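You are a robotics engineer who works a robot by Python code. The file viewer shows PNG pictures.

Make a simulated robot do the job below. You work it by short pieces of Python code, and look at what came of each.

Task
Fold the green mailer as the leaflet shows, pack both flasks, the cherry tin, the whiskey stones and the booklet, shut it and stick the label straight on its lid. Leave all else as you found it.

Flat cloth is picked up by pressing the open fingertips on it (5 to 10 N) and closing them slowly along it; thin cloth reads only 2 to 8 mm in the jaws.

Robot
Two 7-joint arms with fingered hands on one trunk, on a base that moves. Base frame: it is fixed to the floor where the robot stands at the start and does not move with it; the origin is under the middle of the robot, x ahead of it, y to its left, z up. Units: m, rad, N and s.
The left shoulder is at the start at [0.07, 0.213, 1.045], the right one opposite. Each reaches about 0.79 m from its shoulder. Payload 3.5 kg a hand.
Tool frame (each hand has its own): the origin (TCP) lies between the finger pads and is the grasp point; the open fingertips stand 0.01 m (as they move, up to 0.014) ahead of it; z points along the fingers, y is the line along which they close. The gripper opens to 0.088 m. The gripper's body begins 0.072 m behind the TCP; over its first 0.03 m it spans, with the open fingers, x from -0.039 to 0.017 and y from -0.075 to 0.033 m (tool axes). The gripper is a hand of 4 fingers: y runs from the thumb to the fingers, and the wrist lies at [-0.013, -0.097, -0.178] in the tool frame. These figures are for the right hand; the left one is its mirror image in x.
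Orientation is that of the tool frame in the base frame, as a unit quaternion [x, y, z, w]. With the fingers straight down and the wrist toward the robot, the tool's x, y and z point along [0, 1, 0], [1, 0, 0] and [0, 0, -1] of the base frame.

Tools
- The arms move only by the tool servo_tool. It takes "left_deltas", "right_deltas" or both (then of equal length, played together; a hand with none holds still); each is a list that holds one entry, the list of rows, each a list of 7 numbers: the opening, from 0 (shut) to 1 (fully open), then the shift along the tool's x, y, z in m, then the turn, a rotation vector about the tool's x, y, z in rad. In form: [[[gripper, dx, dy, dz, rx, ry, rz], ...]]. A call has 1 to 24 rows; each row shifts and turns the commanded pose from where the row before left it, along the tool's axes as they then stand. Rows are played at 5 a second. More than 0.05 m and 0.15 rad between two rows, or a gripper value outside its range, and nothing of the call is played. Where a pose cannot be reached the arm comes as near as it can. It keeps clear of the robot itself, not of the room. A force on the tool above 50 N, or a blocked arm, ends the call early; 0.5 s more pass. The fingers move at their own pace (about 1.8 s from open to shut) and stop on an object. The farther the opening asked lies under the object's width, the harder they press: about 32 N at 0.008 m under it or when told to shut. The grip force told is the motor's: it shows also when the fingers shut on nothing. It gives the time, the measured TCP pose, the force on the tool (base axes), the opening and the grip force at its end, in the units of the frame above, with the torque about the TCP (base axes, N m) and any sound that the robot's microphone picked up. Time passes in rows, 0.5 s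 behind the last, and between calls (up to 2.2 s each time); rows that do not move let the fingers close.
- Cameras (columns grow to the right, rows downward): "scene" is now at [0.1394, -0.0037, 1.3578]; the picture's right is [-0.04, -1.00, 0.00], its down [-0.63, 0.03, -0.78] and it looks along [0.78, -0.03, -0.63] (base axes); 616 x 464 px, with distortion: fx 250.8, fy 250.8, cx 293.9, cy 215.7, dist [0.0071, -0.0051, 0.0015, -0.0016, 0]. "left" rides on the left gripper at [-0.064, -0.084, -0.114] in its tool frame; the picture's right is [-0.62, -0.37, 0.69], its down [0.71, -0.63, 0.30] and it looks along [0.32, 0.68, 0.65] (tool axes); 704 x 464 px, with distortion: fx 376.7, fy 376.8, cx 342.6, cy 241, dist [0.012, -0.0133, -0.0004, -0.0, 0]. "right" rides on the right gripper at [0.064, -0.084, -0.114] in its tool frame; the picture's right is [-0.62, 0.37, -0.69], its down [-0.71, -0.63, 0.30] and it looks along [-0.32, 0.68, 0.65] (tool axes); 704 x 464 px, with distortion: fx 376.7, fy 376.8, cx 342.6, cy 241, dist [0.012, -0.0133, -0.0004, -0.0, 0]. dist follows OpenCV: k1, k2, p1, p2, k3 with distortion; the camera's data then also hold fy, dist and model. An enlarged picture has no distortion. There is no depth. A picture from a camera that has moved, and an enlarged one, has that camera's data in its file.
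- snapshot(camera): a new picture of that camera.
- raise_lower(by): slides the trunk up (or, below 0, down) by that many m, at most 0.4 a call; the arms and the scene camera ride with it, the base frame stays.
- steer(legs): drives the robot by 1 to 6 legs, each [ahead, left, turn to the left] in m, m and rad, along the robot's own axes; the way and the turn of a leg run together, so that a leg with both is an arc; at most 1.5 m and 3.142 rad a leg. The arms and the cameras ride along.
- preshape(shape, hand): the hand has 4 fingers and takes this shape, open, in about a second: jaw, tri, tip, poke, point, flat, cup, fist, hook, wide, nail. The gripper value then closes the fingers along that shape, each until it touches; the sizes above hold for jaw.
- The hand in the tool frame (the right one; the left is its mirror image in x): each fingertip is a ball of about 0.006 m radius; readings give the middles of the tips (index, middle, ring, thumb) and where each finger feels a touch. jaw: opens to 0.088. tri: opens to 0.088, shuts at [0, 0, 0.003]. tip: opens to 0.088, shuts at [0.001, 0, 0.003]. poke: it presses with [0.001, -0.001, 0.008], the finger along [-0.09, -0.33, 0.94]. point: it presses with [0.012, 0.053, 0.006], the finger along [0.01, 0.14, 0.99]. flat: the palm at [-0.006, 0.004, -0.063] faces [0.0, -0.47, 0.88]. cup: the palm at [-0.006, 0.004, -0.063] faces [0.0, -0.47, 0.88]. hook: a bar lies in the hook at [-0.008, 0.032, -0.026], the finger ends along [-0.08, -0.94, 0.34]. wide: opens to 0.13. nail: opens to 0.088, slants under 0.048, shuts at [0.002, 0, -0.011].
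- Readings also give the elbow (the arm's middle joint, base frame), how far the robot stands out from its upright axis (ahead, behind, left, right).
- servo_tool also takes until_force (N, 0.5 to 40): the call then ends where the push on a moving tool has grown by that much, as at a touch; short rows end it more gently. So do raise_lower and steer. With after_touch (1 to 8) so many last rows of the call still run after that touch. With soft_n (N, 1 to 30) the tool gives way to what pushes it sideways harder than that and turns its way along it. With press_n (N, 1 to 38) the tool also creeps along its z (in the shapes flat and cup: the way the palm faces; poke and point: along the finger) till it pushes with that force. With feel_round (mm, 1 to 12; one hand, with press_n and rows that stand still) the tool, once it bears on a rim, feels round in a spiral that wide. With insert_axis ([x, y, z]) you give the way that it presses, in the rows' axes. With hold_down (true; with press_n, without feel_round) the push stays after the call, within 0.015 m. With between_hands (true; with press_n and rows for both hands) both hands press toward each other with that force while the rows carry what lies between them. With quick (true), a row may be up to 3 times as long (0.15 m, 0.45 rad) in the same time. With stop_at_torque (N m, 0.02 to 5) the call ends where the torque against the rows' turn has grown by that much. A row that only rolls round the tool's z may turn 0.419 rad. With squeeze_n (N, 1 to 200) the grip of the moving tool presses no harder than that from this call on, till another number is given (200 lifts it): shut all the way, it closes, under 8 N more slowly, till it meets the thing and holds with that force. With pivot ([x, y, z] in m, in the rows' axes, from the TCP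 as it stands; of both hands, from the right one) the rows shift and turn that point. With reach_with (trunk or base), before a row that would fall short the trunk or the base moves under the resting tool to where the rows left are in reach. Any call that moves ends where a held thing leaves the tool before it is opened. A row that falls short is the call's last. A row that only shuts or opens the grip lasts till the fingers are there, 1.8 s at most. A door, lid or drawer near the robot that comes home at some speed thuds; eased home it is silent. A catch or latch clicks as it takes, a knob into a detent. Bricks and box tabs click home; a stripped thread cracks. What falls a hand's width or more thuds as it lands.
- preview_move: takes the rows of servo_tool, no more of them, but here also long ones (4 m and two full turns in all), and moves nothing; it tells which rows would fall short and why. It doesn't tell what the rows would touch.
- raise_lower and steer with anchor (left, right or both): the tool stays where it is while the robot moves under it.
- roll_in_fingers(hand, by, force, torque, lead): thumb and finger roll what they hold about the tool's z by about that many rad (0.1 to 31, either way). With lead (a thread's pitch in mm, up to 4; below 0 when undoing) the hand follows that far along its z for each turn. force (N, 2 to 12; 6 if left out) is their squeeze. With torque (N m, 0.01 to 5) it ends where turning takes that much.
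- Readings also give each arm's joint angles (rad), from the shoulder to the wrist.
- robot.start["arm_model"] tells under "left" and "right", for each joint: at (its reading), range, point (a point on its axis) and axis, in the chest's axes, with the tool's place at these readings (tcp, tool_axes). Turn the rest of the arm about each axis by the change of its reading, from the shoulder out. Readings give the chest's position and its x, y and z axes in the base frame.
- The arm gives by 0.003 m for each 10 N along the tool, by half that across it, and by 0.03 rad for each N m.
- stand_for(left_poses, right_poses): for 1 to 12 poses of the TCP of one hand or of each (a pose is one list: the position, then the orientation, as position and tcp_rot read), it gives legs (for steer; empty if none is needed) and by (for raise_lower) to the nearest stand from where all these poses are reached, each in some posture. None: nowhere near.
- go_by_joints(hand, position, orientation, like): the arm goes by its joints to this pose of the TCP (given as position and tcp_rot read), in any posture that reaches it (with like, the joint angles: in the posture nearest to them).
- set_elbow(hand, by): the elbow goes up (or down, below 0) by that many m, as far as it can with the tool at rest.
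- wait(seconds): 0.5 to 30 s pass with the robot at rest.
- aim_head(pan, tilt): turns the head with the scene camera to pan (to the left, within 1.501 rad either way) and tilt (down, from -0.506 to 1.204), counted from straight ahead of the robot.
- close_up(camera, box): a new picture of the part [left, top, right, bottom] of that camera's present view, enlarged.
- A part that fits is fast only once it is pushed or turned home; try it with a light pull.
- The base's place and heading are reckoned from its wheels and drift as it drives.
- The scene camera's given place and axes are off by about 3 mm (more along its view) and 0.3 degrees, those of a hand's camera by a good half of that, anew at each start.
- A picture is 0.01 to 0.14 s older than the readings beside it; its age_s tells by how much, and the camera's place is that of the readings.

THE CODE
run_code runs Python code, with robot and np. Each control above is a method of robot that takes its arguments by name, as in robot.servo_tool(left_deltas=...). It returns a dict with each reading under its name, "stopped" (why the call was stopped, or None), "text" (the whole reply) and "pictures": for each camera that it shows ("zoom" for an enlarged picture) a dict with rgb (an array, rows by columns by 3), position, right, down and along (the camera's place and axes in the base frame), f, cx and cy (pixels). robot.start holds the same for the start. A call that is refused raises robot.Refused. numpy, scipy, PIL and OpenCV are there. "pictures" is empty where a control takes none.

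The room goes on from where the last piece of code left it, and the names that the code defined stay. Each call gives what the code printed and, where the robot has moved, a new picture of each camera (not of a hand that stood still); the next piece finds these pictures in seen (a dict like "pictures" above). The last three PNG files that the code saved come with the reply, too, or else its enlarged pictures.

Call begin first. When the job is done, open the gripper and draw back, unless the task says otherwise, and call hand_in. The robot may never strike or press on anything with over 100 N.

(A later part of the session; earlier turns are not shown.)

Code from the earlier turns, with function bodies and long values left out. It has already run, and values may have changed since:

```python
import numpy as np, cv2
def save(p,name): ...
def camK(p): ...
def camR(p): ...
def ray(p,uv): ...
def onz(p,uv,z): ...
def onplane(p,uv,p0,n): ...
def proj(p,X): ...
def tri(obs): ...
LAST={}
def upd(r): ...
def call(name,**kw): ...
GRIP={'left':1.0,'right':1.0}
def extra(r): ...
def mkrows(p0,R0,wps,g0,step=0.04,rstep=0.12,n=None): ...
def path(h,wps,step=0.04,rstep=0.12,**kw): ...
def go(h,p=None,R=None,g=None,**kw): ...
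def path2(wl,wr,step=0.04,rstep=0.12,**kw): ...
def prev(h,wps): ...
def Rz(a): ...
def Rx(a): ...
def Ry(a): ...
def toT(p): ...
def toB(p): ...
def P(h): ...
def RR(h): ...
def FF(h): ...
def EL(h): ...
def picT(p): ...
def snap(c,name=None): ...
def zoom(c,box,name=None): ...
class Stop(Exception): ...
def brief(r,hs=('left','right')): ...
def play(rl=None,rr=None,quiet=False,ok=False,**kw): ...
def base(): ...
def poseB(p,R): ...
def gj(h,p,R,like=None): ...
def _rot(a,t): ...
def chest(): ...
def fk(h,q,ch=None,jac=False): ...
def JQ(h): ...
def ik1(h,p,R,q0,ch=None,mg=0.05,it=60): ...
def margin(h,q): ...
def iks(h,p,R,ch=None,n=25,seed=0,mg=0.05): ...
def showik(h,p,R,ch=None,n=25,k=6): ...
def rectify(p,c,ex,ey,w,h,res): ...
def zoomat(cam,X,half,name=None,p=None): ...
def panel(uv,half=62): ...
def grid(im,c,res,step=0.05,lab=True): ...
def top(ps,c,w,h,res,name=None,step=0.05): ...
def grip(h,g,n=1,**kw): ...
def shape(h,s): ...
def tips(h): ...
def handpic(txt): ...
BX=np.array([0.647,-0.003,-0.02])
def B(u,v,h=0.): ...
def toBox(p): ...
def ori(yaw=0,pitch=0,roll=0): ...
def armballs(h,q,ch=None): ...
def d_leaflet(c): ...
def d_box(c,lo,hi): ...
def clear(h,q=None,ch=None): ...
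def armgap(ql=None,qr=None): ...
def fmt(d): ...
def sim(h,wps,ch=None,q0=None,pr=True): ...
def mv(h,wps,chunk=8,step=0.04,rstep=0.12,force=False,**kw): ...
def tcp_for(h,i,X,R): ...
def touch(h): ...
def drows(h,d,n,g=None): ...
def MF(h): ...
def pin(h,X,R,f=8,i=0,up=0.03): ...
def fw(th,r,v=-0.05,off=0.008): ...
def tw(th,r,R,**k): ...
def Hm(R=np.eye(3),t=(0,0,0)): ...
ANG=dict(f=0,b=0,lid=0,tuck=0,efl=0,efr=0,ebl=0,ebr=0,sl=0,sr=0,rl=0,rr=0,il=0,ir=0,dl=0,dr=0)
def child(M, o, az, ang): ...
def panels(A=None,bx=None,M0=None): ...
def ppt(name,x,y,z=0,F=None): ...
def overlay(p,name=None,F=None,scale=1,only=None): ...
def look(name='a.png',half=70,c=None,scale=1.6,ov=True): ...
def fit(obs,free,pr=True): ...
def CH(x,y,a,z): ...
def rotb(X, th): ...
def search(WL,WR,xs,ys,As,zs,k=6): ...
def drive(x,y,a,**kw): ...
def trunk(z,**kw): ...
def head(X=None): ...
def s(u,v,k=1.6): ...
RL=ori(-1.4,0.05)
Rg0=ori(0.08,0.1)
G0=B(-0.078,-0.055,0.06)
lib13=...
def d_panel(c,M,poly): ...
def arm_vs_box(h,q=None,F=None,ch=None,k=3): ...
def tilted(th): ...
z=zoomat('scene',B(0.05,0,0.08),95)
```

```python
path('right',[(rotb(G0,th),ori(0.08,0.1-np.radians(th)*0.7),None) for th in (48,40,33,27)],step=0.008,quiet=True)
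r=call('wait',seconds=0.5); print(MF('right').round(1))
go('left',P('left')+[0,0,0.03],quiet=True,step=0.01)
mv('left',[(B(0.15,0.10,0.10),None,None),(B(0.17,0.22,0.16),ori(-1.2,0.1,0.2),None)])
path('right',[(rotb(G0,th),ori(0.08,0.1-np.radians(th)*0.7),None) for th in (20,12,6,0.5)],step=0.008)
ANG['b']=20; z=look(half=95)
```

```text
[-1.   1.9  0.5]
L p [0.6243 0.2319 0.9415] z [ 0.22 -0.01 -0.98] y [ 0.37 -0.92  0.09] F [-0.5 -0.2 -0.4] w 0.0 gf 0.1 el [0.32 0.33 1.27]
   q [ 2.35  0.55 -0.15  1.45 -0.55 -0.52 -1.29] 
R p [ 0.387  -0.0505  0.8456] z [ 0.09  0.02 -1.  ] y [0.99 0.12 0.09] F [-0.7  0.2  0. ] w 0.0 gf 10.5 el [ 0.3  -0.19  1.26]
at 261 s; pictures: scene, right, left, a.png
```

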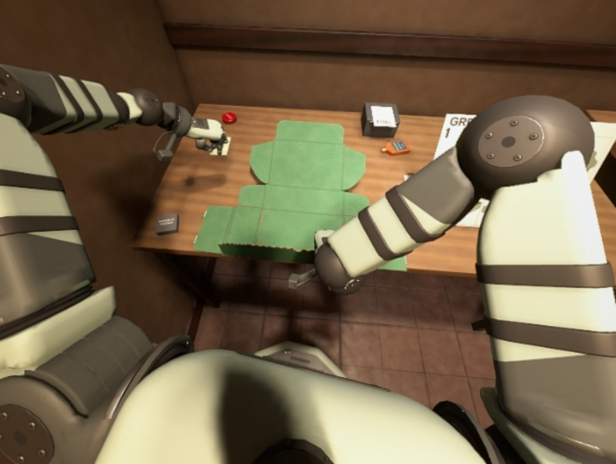

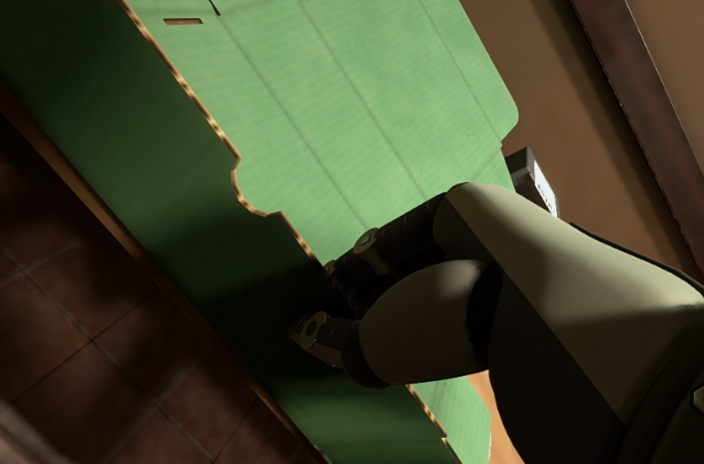

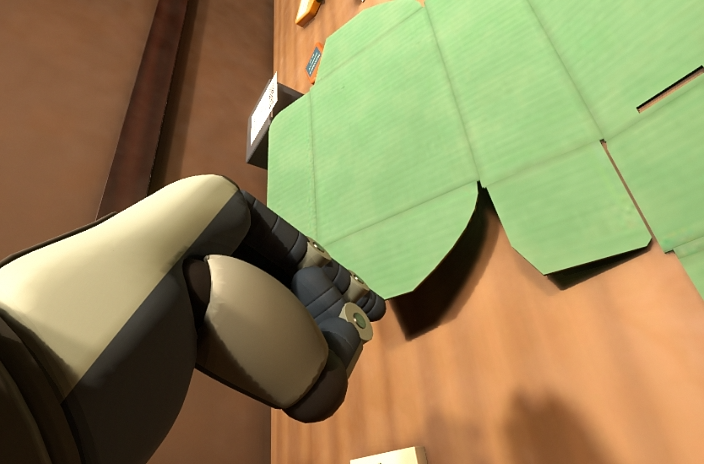

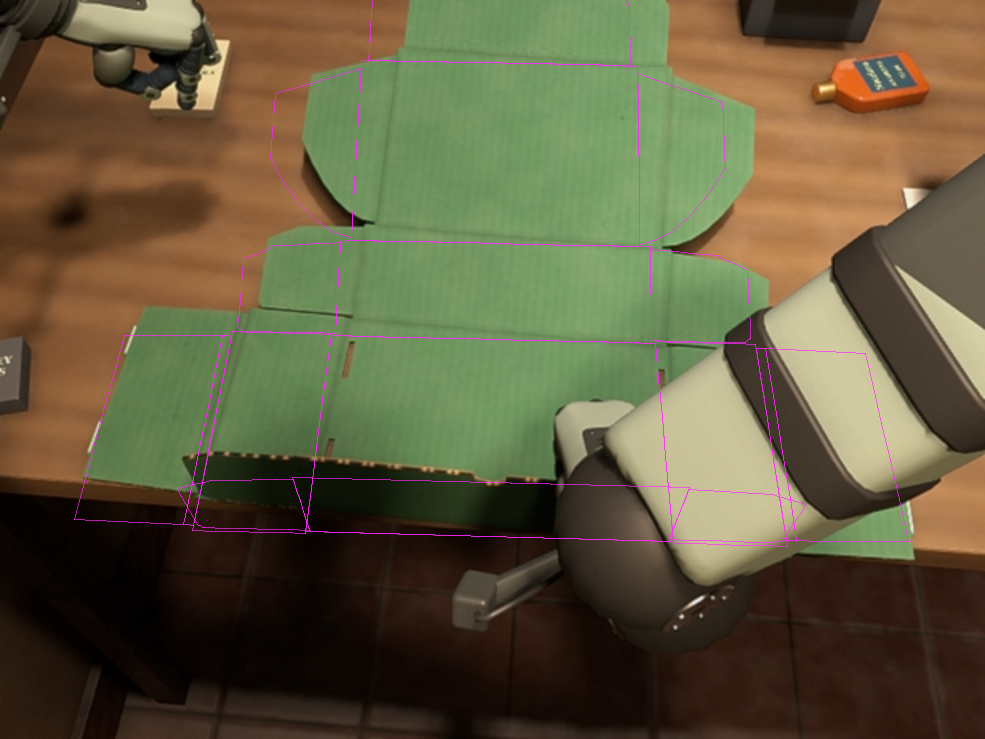

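```python
fit([(z,s(400,48),'lid',(.157,.114)),(z,s(672,67),'lid',(.157,-.114)),(z,s(365,224),'b',(.078,.122)),(z,s(87,480),'il',(.076,.076)),(z,s(145,307),'il',(.076,-.076)),(z,s(913,558),'ir',(.076,-.076)),(z,s(352,317),'b',(0,.122)),(z,s(492,484),'f',(.067,0))],['x','y','yaw','f','b','lid'])
old=BX.copy(); gb=toBox(P('right')); Rb=Rz(-BX[2])@RR('right')
BX[:]=[0.452,0.0,-0.018]
go('right',B(*gb)+[0,0,-0.001],Rz(BX[2])@Rb,step=0.005)
grip('right',0.4,squeeze_n=200)
go('right',P('right')+[0,0,0.05])
z=look(half=100)
```

```text
BX [ 0.4722  0.0007 -0.0372] {'f': np.float64(89.0), 'b': np.float64(20.7), 'lid': np.float64(-0.9)} res mm [2.2 0.2 0.2 0.3 2.6 0.4 1.4 0.8]
R p [ 0.3691 -0.0539  0.8442] z [ 0.09  0.02 -1.  ] y [0.99 0.13 0.09] F [ 0.4 -0.3  0.2] w 0.0 gf 9.9 el [ 0.29 -0.18  1.26]
R p [ 0.3692 -0.0538  0.8442] z [ 0.09  0.02 -1.  ] y [0.99 0.13 0.09] F [-0.2 -0.6 -0.1] w 0.0354 gf 0.1 el [ 0.29 -0.18  1.26]
R p [ 0.3681 -0.053   0.8945] z [ 0.09  0.02 -1.  ] y [0.99 0.13 0.09] F [ 0.6 -0.5 -0.3] w 0.0354 gf 0.1 el [ 0.27 -0.2   1.31]
at 264 s; pictures: scene, right, a.png
```

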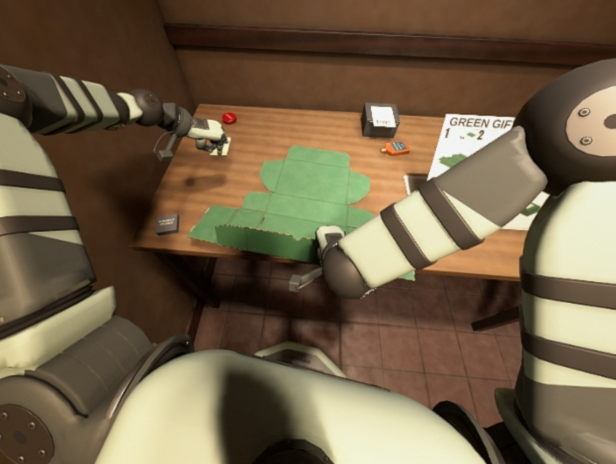

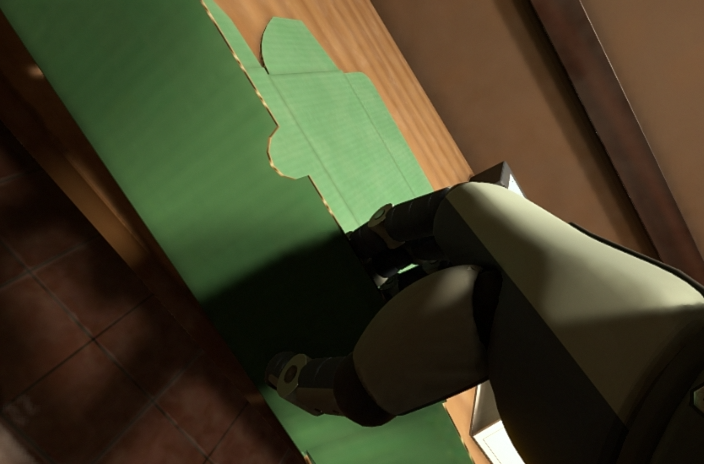

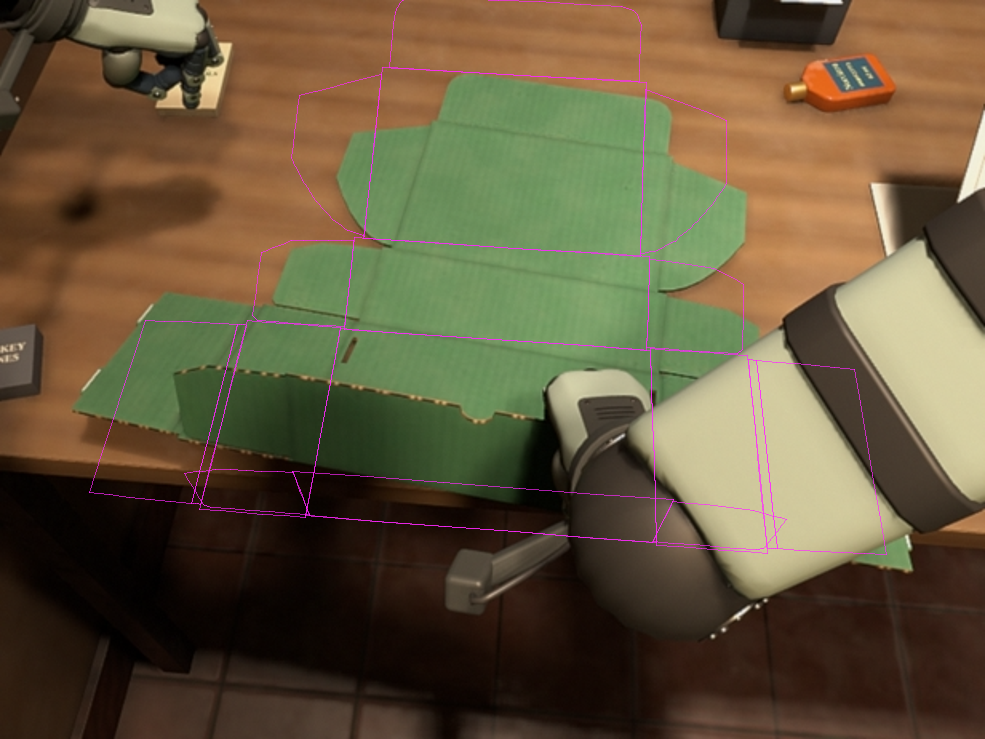

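```python
ANG['b']=0; ANG['lid']=0
fit([(z,s(434,121),'lid',(.157,.114)),(z,s(673,155),'lid',(.157,-.114)),(z,s(381,247),'b',(.078,.122)),(z,s(358,319),'b',(0,.122)),(z,s(660,372),'b',(0,-.122))],['x','y','yaw'])
for th in (18,20,22,24,26):
    F=tilted(th); print(th,(proj(z,ppt('il',.076,.076,F=F))*1.6).round(),(proj(z,ppt('f',.067,0,F=F))*1.6).round())
print(touch('right'),toBox(tips('right')))
```

```text
BX [ 0.4482  0.0003 -0.1407] {} res mm [1.4 1.4 1.9 0.9 1.2]
18 [ 74. 412.] [474. 423.]
20 [ 72. 407.] [476. 414.]
22 [ 71. 401.] [477. 405.]
24 [ 69. 395.] [478. 395.]
26 [ 68. 388.] [480. 386.]
None [[-0.0503 -0.0529  0.1102]
 [-0.0467 -0.0674  0.1102]
 [-0.0426 -0.0792  0.1143]
 [-0.0955 -0.0706  0.1076]]
at 264 s; pictures: none, as the robot has not moved
```

```python
go('right',P('right')+[0,0,0.03],quiet=True)
grip('right',0.0,quiet=True,squeeze_n=12)
Rp=ori(0.3,0.05)
w=[(B(-0.012,0.0,0.13),Rp,None),(B(-0.012,0,0.05),Rp,None)]
mv('right',w)
go('right',B(-0.014,0,0.014),step=0.006,quiet=True)
grip('right',0.0,n=6,press_n=18,hold_down=True); print(toBox(tips('right')))
ANG['b']=20; z=look(half=100)
```

```text
R p [0.4376 0.0009 0.8308] z [ 0.05  0.   -1.  ] y [0.99 0.16 0.05] F [0.4 0.4 0.1] w 0.0 gf 12.0 el [ 0.31 -0.17  1.24]
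   q [ 2.07 -0.22  0.89  1.96  0.84  0.49  0.23] 
R p [0.4349 0.0015 0.7921] z [ 0.06  0.01 -1.  ] y [0.99 0.16 0.06] F [-2.8 -0.7 17.9] w 0.0 gf 12.1 el [ 0.32 -0.18  1.19]
[[-0.0111  0.0049  0.0065]
 [-0.0088 -0.0089  0.0056]
 [-0.0048 -0.0216  0.0095]
 [-0.0139 -0.0013  0.0087]]
at 272 s; pictures: scene, right, a.png
```

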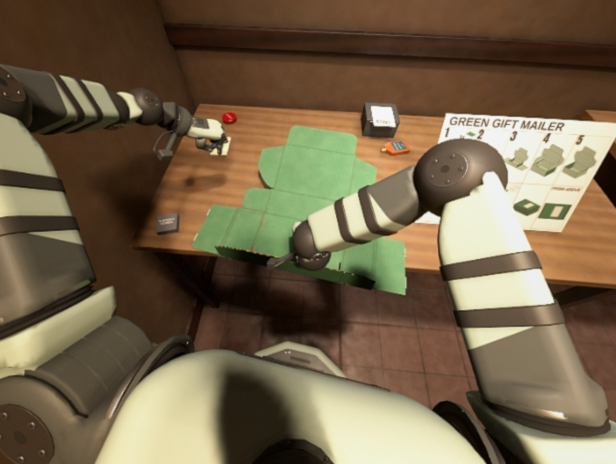

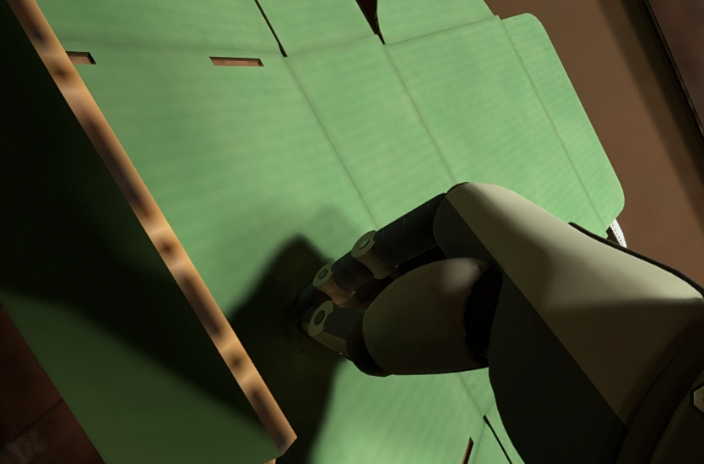

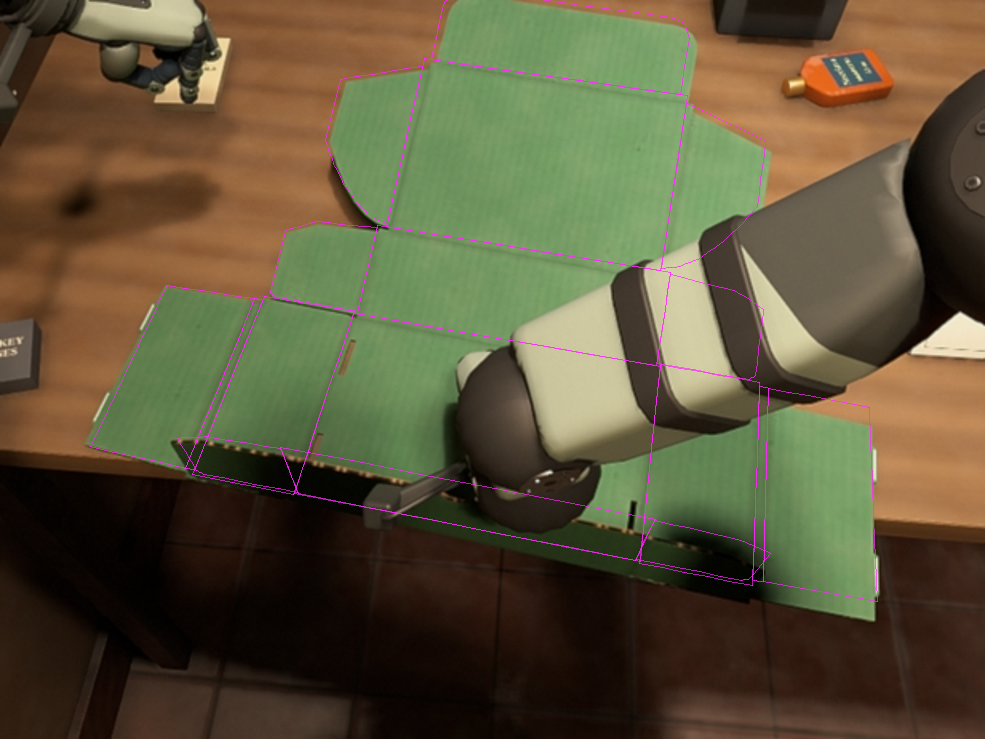

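```python
fit([(z,s(423,61),'lid',(.157,.114)),(z,s(694,98),'lid',(.157,-.114)),(z,s(377,227),'b',(.078,.122)),(z,s(86,445),'il',(.076,.076)),(z,s(167,286),'il',(.076,-.076)),(z,s(875,620),'ir',(.076,-.076)),(z,s(357,313),'b',(0,.122))],['x','y','yaw','b','lid'])
shape('left','nail'); grip('left',0.5,quiet=True); thl=np.array(LAST['left_fingertips'][3]); print(thl)
def flap_wp(b,lid,x=0.061,zo=-0.0095,roll=None,dl=0,r=0.085):
    A=dict(ANG); A.update(b=b,lid=lid,dl=dl); F=panels(A); X=ppt('dl',x,-r,zo,F=F)
    ro=np.radians(20+(b+lid-20)*0.52) if roll is None else roll
    R=ori(-1.57,0.35,ro); return (X-R@thl,R,None),F
q=JQ('left')
for b,l,x in [(19,0,0.085),(19,0,.061),(40,10,.06),(60,10,.06),(80,12,.06),(100,12,.06),(110,12,.06),(122,12,.06)]:
    w,F=flap_wp(b,l,x); q,e=ik1('left',w[0],w[1],q,None,0.02)
    print(b,l,'e %.3f'%e,q.round(2),fk('left',q)[2][3].round(2),fmt(clear('left',q)),'|',arm_vs_box('left',q,F),'| R',arm_vs_box('right',None,F,k=2),'gap %.3f'%armgap(ql=q))
```

```text
BX [ 0.4429  0.003  -0.1599] {'b': np.float64(22.5), 'lid': np.float64(-1.5)} res mm [4.1 1.6 0.1 0.9 0.6 2.5 3.5]
[ 0.0001 -0.0281 -0.0106]
19 0 e 0.030 [ 1.4   0.5   1.08  0.48  0.   -1.25 -2.25] [0.38 0.28 1.06]  | dl:0.038(b15) lid:0.053(b15) ebl:0.068(b15) | R f:0.013(b13) base:0.043(b15) gap 0.164
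19 0 e 0.024 [ 1.4   0.46  1.08  0.48  0.   -1.22 -2.23] [0.38 0.27 1.06]  | dl:0.036(b15) lid:0.041(b15) b:0.069(b15) | R f:0.013(b13) base:0.043(b15) gap 0.159
40 10 e 0.000 [ 1.63  0.75  1.    1.05 -0.08 -0.9  -2.38] [0.36 0.35 1.12]  | dl:0.019(b15) lid:0.028(b15) tuck:0.048(b15) | R f:0.013(b13) base:0.043(b15) gap 0.183
60 10 e 0.000 [ 1.81  0.98  0.9   1.48 -0.1  -0.67 -2.54] [0.32 0.4  1.14] wall 0.045 | dl:0.014(b15) lid:0.024(b15) tuck:0.039(b15) | R f:0.013(b13) base:0.043(b15) gap 0.164
80 12 e 0.000 [ 1.94  1.21  0.8   1.82 -0.11 -0.5  -2.79] [0.26 0.45 1.14] wall 0.001 | dl:0.007(b15) lid:0.018(b15) tuck:0.030(b15) | R f:0.013(b13) base:0.043(b15) gap 0.146
100 12 e 0.000 [ 2.34  1.21  0.12  2.05 -0.49 -0.39 -2.98] [0.24 0.46 1.17] wall -0.008 | dl:-0.001(b15) lid:0.013(b15) tuck:0.022(b15) | R f:0.013(b13) lid:0.025(b15) gap 0.119
110 12 e 0.000 [ 2.16  0.69 -0.37  2.07 -1.37 -0.22 -2.98] [0.33 0.37 1.22]  | dl:-0.006(b15) lid:0.010(b15) tuck:0.018(b15) | R tuck:0.001(b9) lid:0.008(b15) gap 0.097
122 12 e 0.039 [ 2.07  0.74 -0.37  1.98 -1.45 -0.3  -2.98] [0.33 0.37 1.2 ] wall 0.073 table 0.076 | dl:-0.023(b15) lid:0.018(b15) tuck:0.029(b15) | R tuck:-0.021(b10) lid:-0.013(b15) gap 0.103
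at 275 s; pictures: scene, left
```

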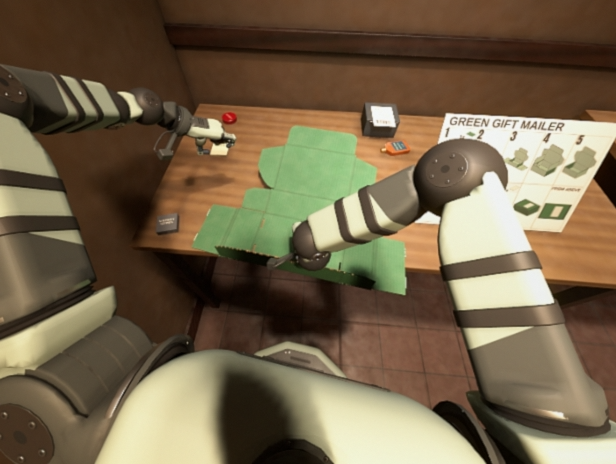

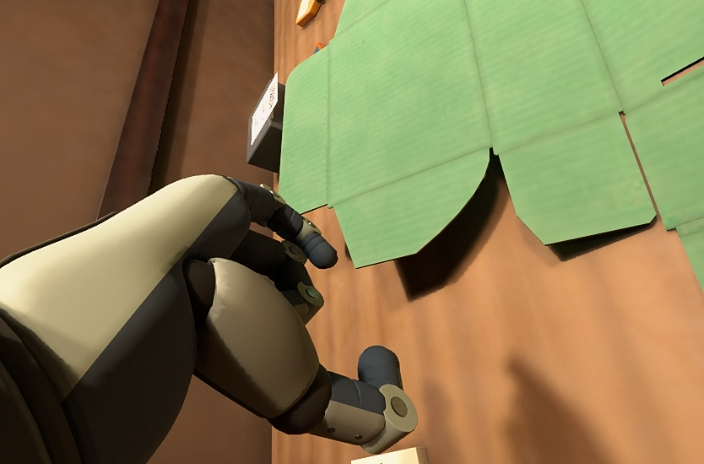

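```python
ixl=np.array(LAST['left_fingertips'][0]); print(ixl)
def hook_wp(b,lid,r=0.129,zo=-0.009,pitch=-0.1,yaw=0.0,x=0.038):
    A=dict(ANG); A.update(b=b,lid=lid,dl=0); F=panels(A); X=ppt('dl',x,-r,zo,F=F); R=ori(yaw,pitch); return (X-R@ixl,R,None),F
q=JQ('left')
for b,l,r_,pt in [(21,-1,0.155,-0.1),(21,-1,.129,-0.1),(40,8,.128,-.1),(60,10,.125,-.1),(80,10,.122,-.1),(100,10,.122,-.2),(110,10,.122,-.3),(122,10,.122,-.4)]:
    w,F=hook_wp(b,l,r_,pitch=pt,yaw=-0.15); q,e=ik1('left',w[0],w[1],q,None,0.02)
    print(b,l,'e %.3f'%e,q.round(2),fk('left',q)[2][3].round(2),fmt(clear('left',q)),'|',arm_vs_box('left',q,F),'| R',arm_vs_box('right',None,F,k=2),'gap %.3f'%armgap(ql=q))
```

```text
[ 0.0001  0.0269 -0.0106]
21 -1 e 0.000 [ 1.75  0.12  0.23  0.67  0.1  -0.55 -0.39] [0.4  0.19 1.14]  | dl:0.022(b15) lid:0.033(b15) tuck:0.036(b15) | R f:0.013(b13) base:0.043(b15) gap 0.122
21 -1 e 0.000 [ 1.85  0.16  0.23  0.93  0.11 -0.4  -0.4 ] [0.39 0.2  1.17]  | dl:0.010(b15) lid:0.031(b15) tuck:0.037(b15) | R f:0.013(b13) base:0.043(b15) gap 0.140
40 8 e 0.000 [ 2.18  0.22  0.21  1.32  0.16 -0.33 -0.39] [0.36 0.22 1.26]  | dl:0.009(b15) lid:0.025(b15) tuck:0.029(b15) | R f:0.013(b13) base:0.043(b15) gap 0.179
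60 10 e 0.000 [ 2.45  0.28  0.19  1.67  0.2  -0.25 -0.38] [0.31 0.24 1.32]  | dl:0.007(b15) lid:0.021(b15) tuck:0.025(b15) | R f:0.013(b13) base:0.043(b15) gap 0.171
80 10 e 0.000 [ 2.66  0.33  0.16  1.97  0.23 -0.16 -0.37] [0.27 0.27 1.35]  | dl:0.007(b15) lid:0.021(b15) tuck:0.025(b15) | R f:0.013(b13) base:0.043(b15) gap 0.129
100 10 e 0.000 [ 2.8   0.34  0.14  2.18  0.28 -0.18 -0.34] [0.23 0.28 1.37]  | dl:0.014(b15) lid:0.027(b15) tuck:0.029(b14) | R f:0.013(b13) lid:0.026(b15) gap 0.103
110 10 e 0.000 [ 2.83  0.33  0.13  2.24  0.3  -0.25 -0.33] [0.23 0.28 1.38]  | dl:0.019(b15) tuck:0.031(b16) lid:0.033(b15) | R tuck:0.006(b9) lid:0.009(b15) gap 0.095
122 10 e 0.000 [ 2.82  0.32  0.13  2.31  0.31 -0.26 -0.31] [0.23 0.27 1.38]  | dl:0.024(b15) lid:0.039(b15) tuck:0.044(b15) | R tuck:-0.026(b10) lid:-0.012(b15) gap 0.084
at 275 s; pictures: none, as the robot has not moved
```

```python
k=dict(pitch=-0.1,yaw=-0.15)
mv('left',[hook_wp(21,-1,0.16,0.06,**k)[0],hook_wp(21,-1,0.16,-0.012,**k)[0]])
path('left',[hook_wp(21,-1,0.130,-0.012,**k)[0]],step=0.006,quiet=True); print(touch('left'))
snap('left','b.png')
path('left',[hook_wp(b,l,0.129,**k)[0] for b,l in((25,2),(30,5),(35,7),(40,8))],step=0.008,quiet=True)
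r=call('wait',seconds=0.5); print(MF('left'),touch('left'),MF('right'))
ANG.update(b=40,lid=8); z=look(half=110,c=B(0.08,0,0.08))
```

```text
L p [0.7474 0.1129 0.8449] z [-0.1   0.03 -1.  ] y [ 0.95 -0.3  -0.1 ] F [ 1.2 -0.2  0.5] w 0.0433 gf 0.1 el [0.39 0.18 1.13]
   q [ 1.72  0.11  0.18  0.6   0.05 -0.59 -0.34] 
[[-0.0002, 0.0324, -0.0176], [0.0073, 0.0269, -0.0186], None, None]
[ 0.9987  1.3022 -0.29  ] [[0.0005, 0.0274, -0.0116], [0.0095, 0.0294, -0.0198], None, None] [-2.5588 -1.4884 17.59  ]
at 283 s; pictures: scene, left, b.png, a.png
```

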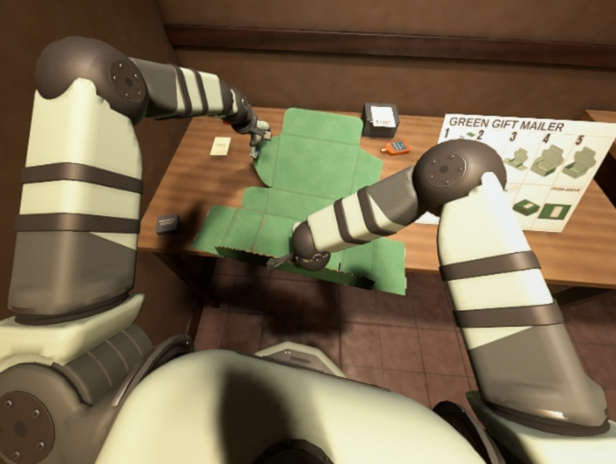

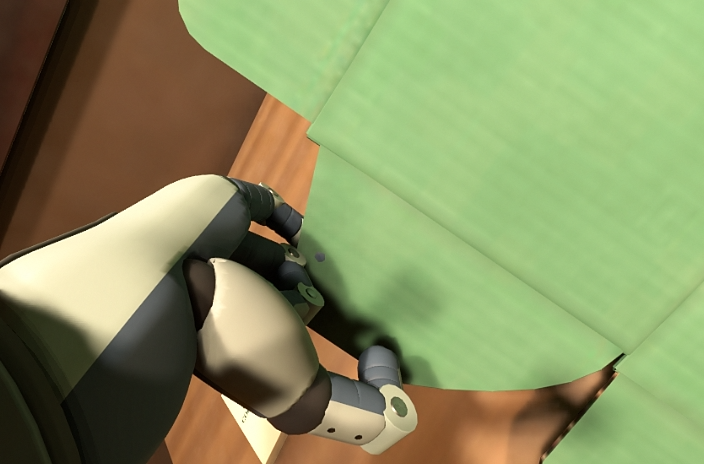

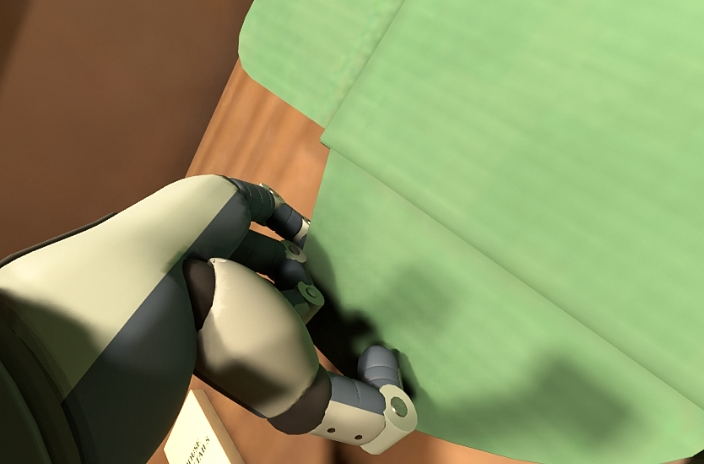

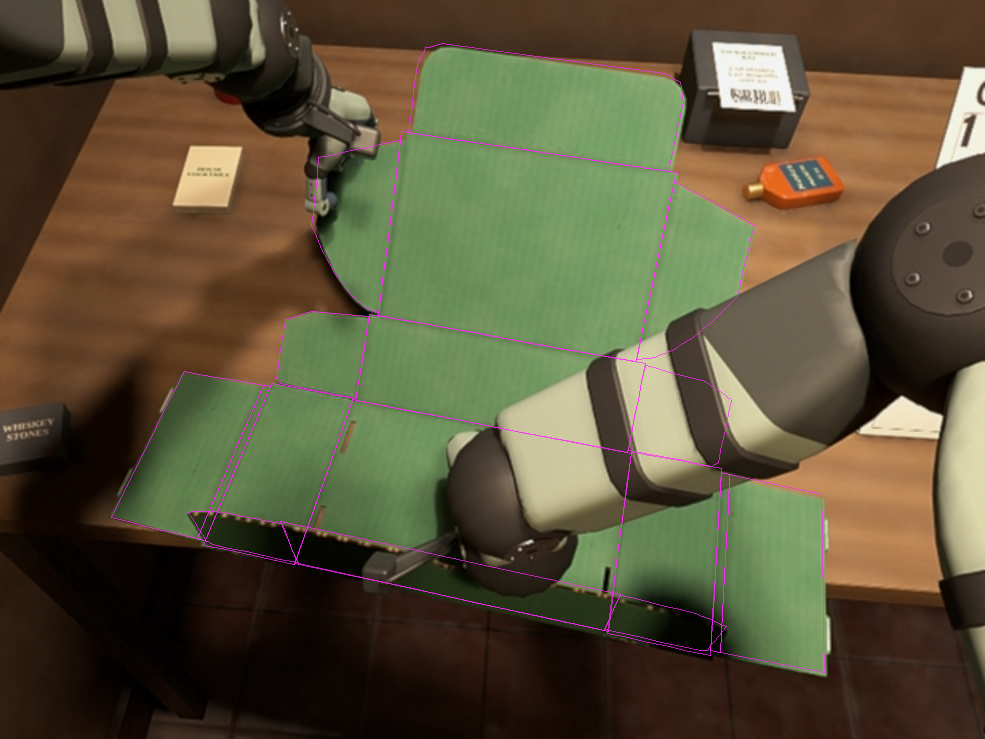

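```python
k=dict(pitch=-0.2,yaw=-0.15)
for bs in [((45,9),(50,10),(55,10)),((62,10),(70,10)),((78,10),(85,10)),((92,10),(100,10))]:
    path('left',[hook_wp(b,l,0.131,**k)[0] for b,l in bs],step=0.008,quiet=True)
    r=call('wait',seconds=0.5); print(bs[-1],MF('left').round(1),touch('left'),MF('right').round(1),fmt(clear('left')))
    ANG.update(b=bs[-1][0],lid=10)
    if touch('left') is None: break
z=look(half=120,c=B(0.05,0,0.10))
```

```text
(55, 10) [ 0.7  0.3 -0.7] [[-0.0011, 0.0241, -0.0119], None, None, None] [-2.  -1.  17.4] 
(70, 10) [ 1.4  0.1 -0.5] [[-0.0012, 0.0228, -0.0102], None, None, None] [-2.  -0.9 17.4] 
(85, 10) [ 0.9 -0.4 -0.5] [[-0.0014, 0.0244, -0.0102], None, None, None] [-2.3 -0.7 17.2] 
(100, 10) [ 0.9 -0.7  0.1] [[-0.0027, 0.025, -0.0053], None, None, None] [-2.2 -0.5 17.2]
at 294 s; pictures: scene, left, a.png
```

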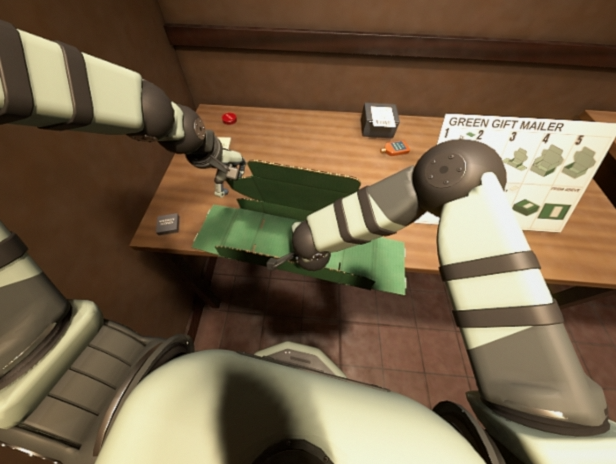

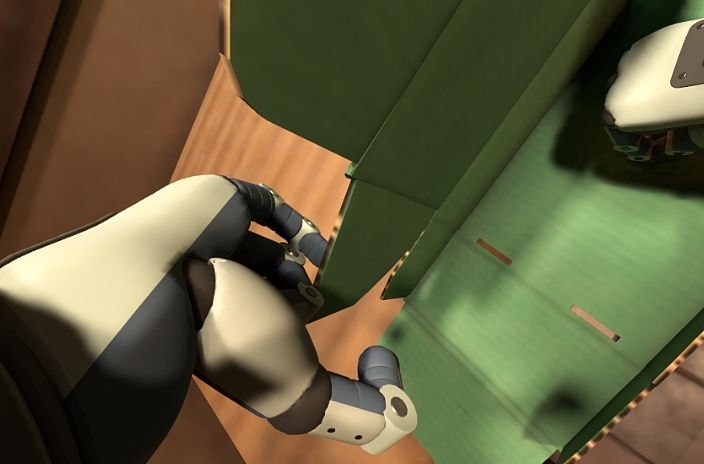

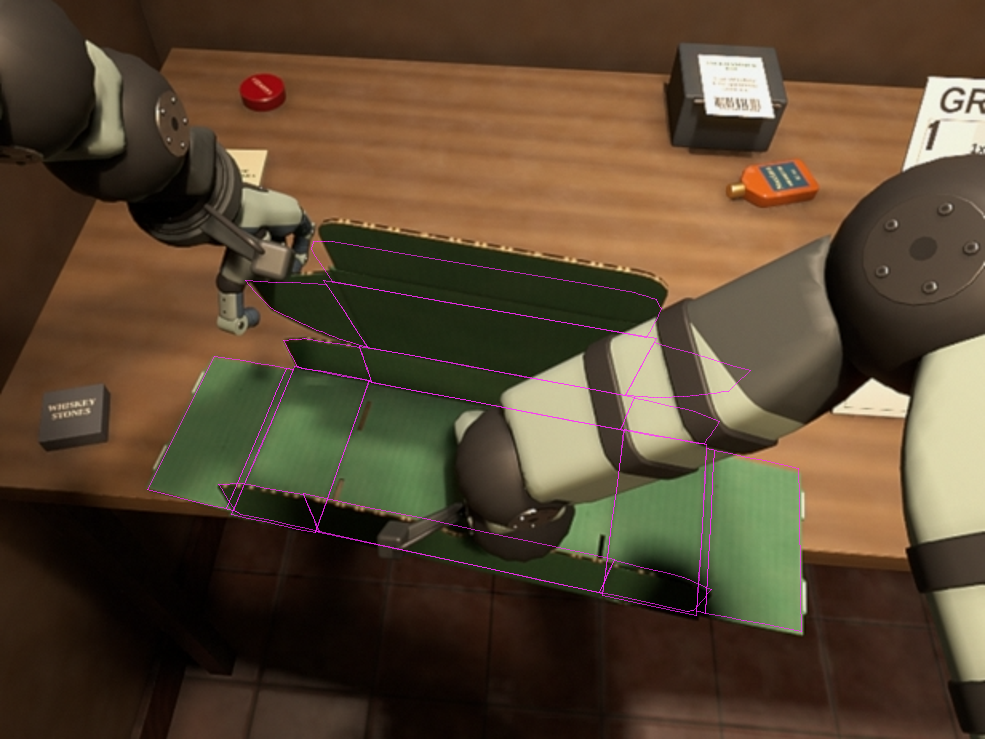

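```python
for bs in [((92,7),(85,4)),((77,2),(70,0)),((64,0),)]:
    path('left',[hook_wp(b,l,0.131,**k)[0] for b,l in bs],step=0.008,quiet=True); print(bs[-1],touch('left'))
ANG.update(b=68,lid=0)
go('right',P('right')+[0,0,0.12],quiet=True)
Rp=ori(0.8,0.05)
w=[(B(-0.02,-0.12,0.14),ori(0.5,0.05),None),(B(0.035,-0.235,0.10),Rp,None),(B(0.035,-0.235,0.03),Rp,None)]
sim('right',w); mv('right',w)
z=look(half=120,c=B(0.05,0,0.10))
```

```text
(85, 4) [[-0.0012, 0.0226, -0.0094], None, None, None]
(70, 0) [None, [0.0071, 0.0192, -0.019], None, None]
(64, 0) None
right sim err 0.000 mg 0.15 table 0.066 q [ 1.95  0.9   0.7   2.04  0.27  0.18 -1.41] el [ 0.2  -0.47  1.17]
R p [ 0.4402 -0.2334  0.8126] z [ 0.04  0.03 -1.  ] y [0.8  0.59 0.05] F [ 0.  -0.2  0.7] w 0.0 gf 11.8 el [ 0.2  -0.47  1.17]
   q [ 1.95  0.89  0.68  2.04  0.26  0.19 -1.4 ] table 0.065
at 304 s; pictures: scene, right, left, a.png
```

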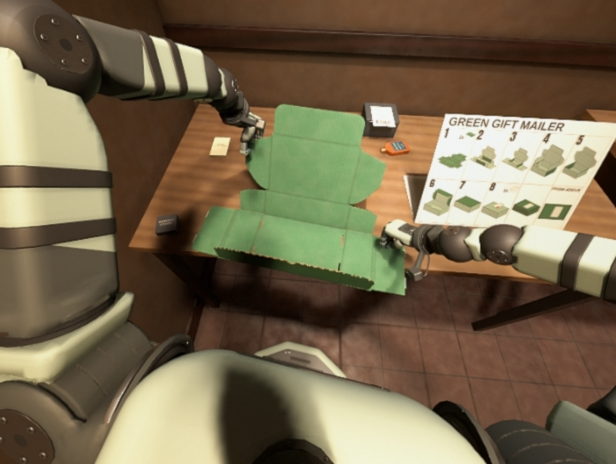

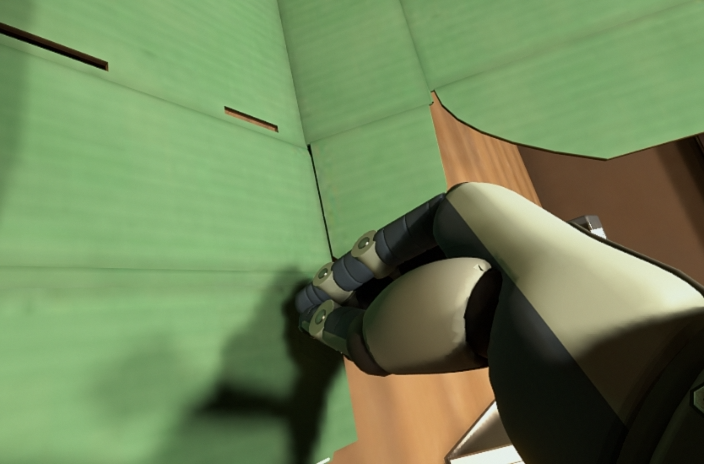

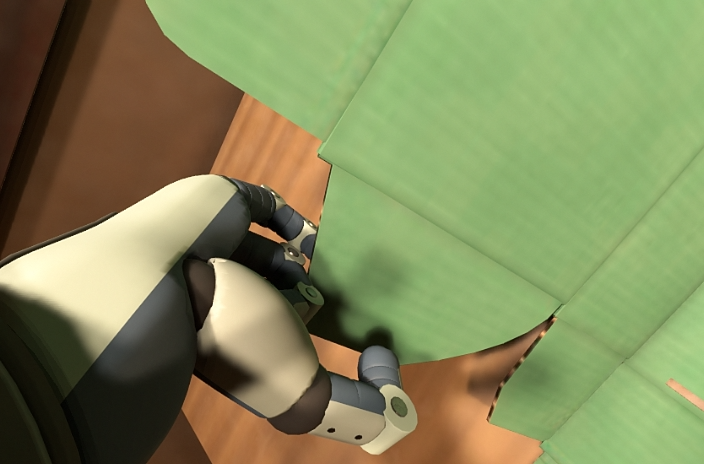

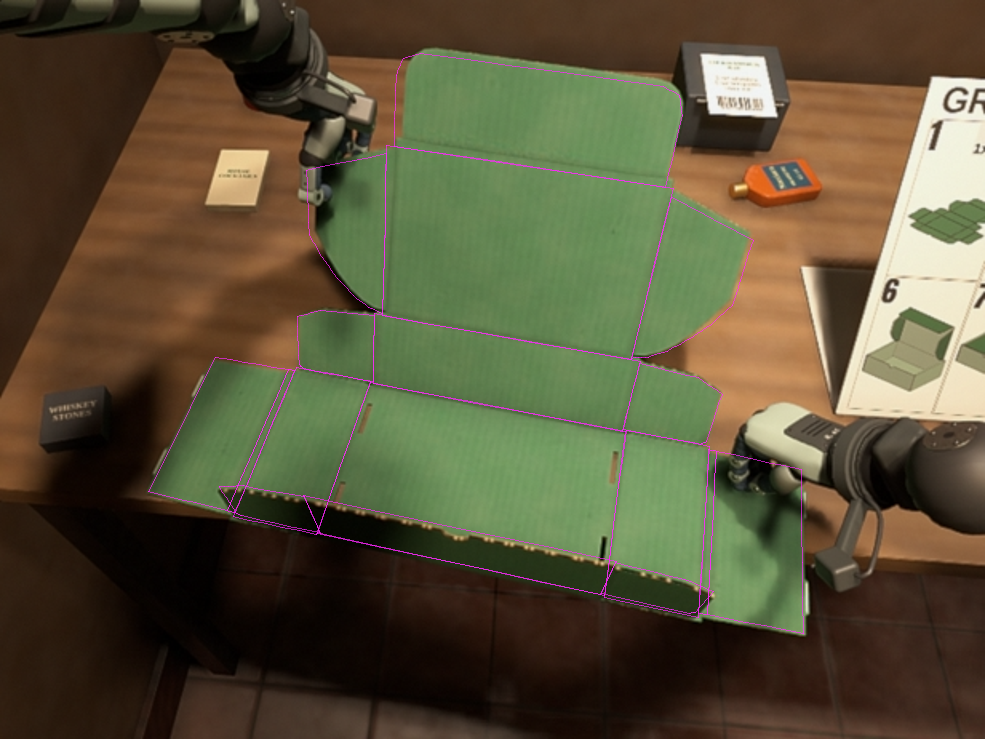

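```python
go('right',B(0.035,-0.238,0.013),step=0.006,quiet=True)
grip('right',0.0,n=6,press_n=22,hold_down=True)
for bs,pt in [(((72,2),(80,4),(90,6),(100,7)),-0.2),(((106,7),(112,7)),-0.3),(((117,7),(121,7)),-0.35)]:
    path('left',[hook_wp(b,l,0.130,pitch=pt,yaw=-0.15)[0] for b,l in bs],step=0.008,quiet=True)
    r=call('wait',seconds=0.5); print(bs[-1],MF('left').round(1),touch('left'),MF('right').round(1),fmt(clear('left')))
    ANG.update(b=bs[-1][0],lid=7)
    if touch('left') is None: break
z=look(half=120,c=B(0.0,0,0.10))
```

```text
R p [ 0.44   -0.236   0.7916] z [ 0.05  0.04 -1.  ] y [0.8  0.59 0.06] F [-6.2 -5.1 23.1] w 0.0 gf 12.4 el [ 0.2  -0.47  1.16]
(100, 7) [ 0.5  0.1 -0.1] [[-0.0012, 0.0229, -0.0073], None, None, None] [-4.  -2.3 21. ] 
(112, 7) [ 0.9 -0.2  0.1] [[-0.0031, 0.0255, -0.004], None, None, None] [-4.4 -2.3 20.9] 
(121, 7) [0.5 0.2 0.7] [[-0.0035, 0.0263, -0.0043], None, None, None] [-3.4 -2.3 20.7]
at 316 s; pictures: scene, right, left, a.png
```

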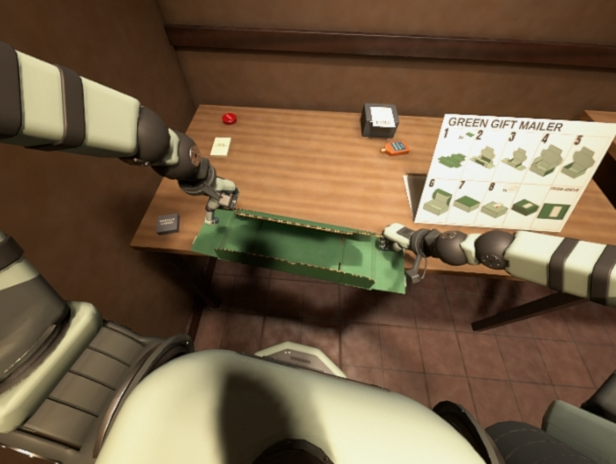

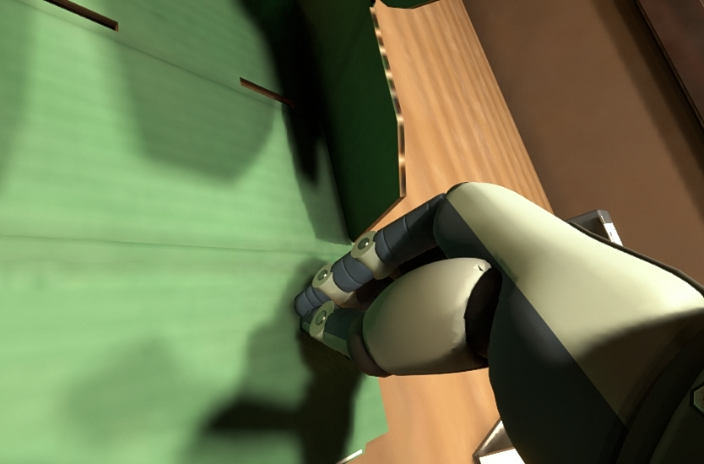

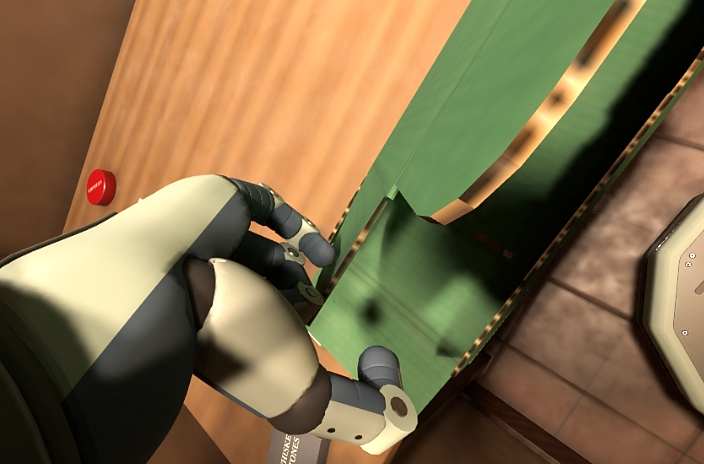

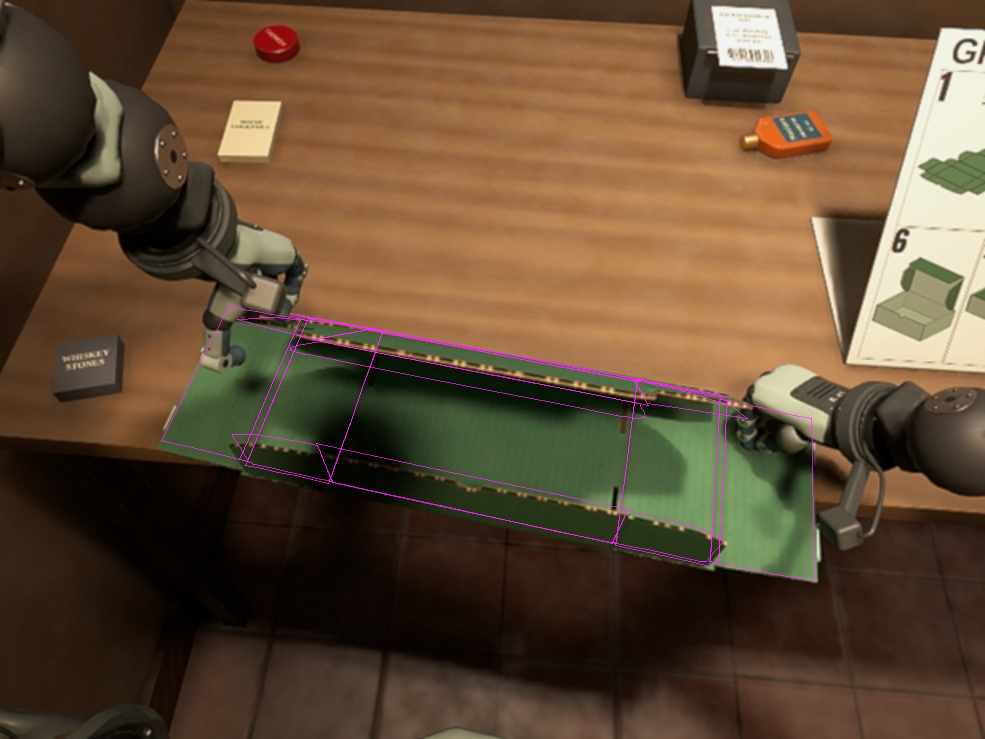

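```python
pr=picT(seen['right'])
fit([(pr,(403,197),'ebr',(.076,.060)),(pr,(401,124),'ebr',(.052,.072)),(z,s(158,447),'il',(.076,.076)),(z,s(817,581),'ir',(.076,-.076)),(z,s(480,367),'tuck',(.072,0))],['x','y','yaw','b','lid'])
path('left',[hook_wp(123,7,0.130,pitch=-0.35,yaw=-0.15)[0]],step=0.008,quiet=True)
for bs,pt in [(((115,6),(105,4),(95,2)),-0.25),(((88,0),(83,0)),-0.2)]:
    path('left',[hook_wp(b,l,0.131,pitch=pt,yaw=-0.15)[0] for b,l in bs],step=0.008,quiet=True); print(touch('left'))
ANG.update(b=89,lid=0)
z=look(half=120,c=B(0.04,0,0.10))
```

```text
BX [ 0.4394  0.0003 -0.1441] {'b': np.float64(119.8), 'lid': np.float64(5.0)} res mm [0.4 0.8 4.  2.1 5.8]
None
None
at 323 s; pictures: scene, left, a.png
```

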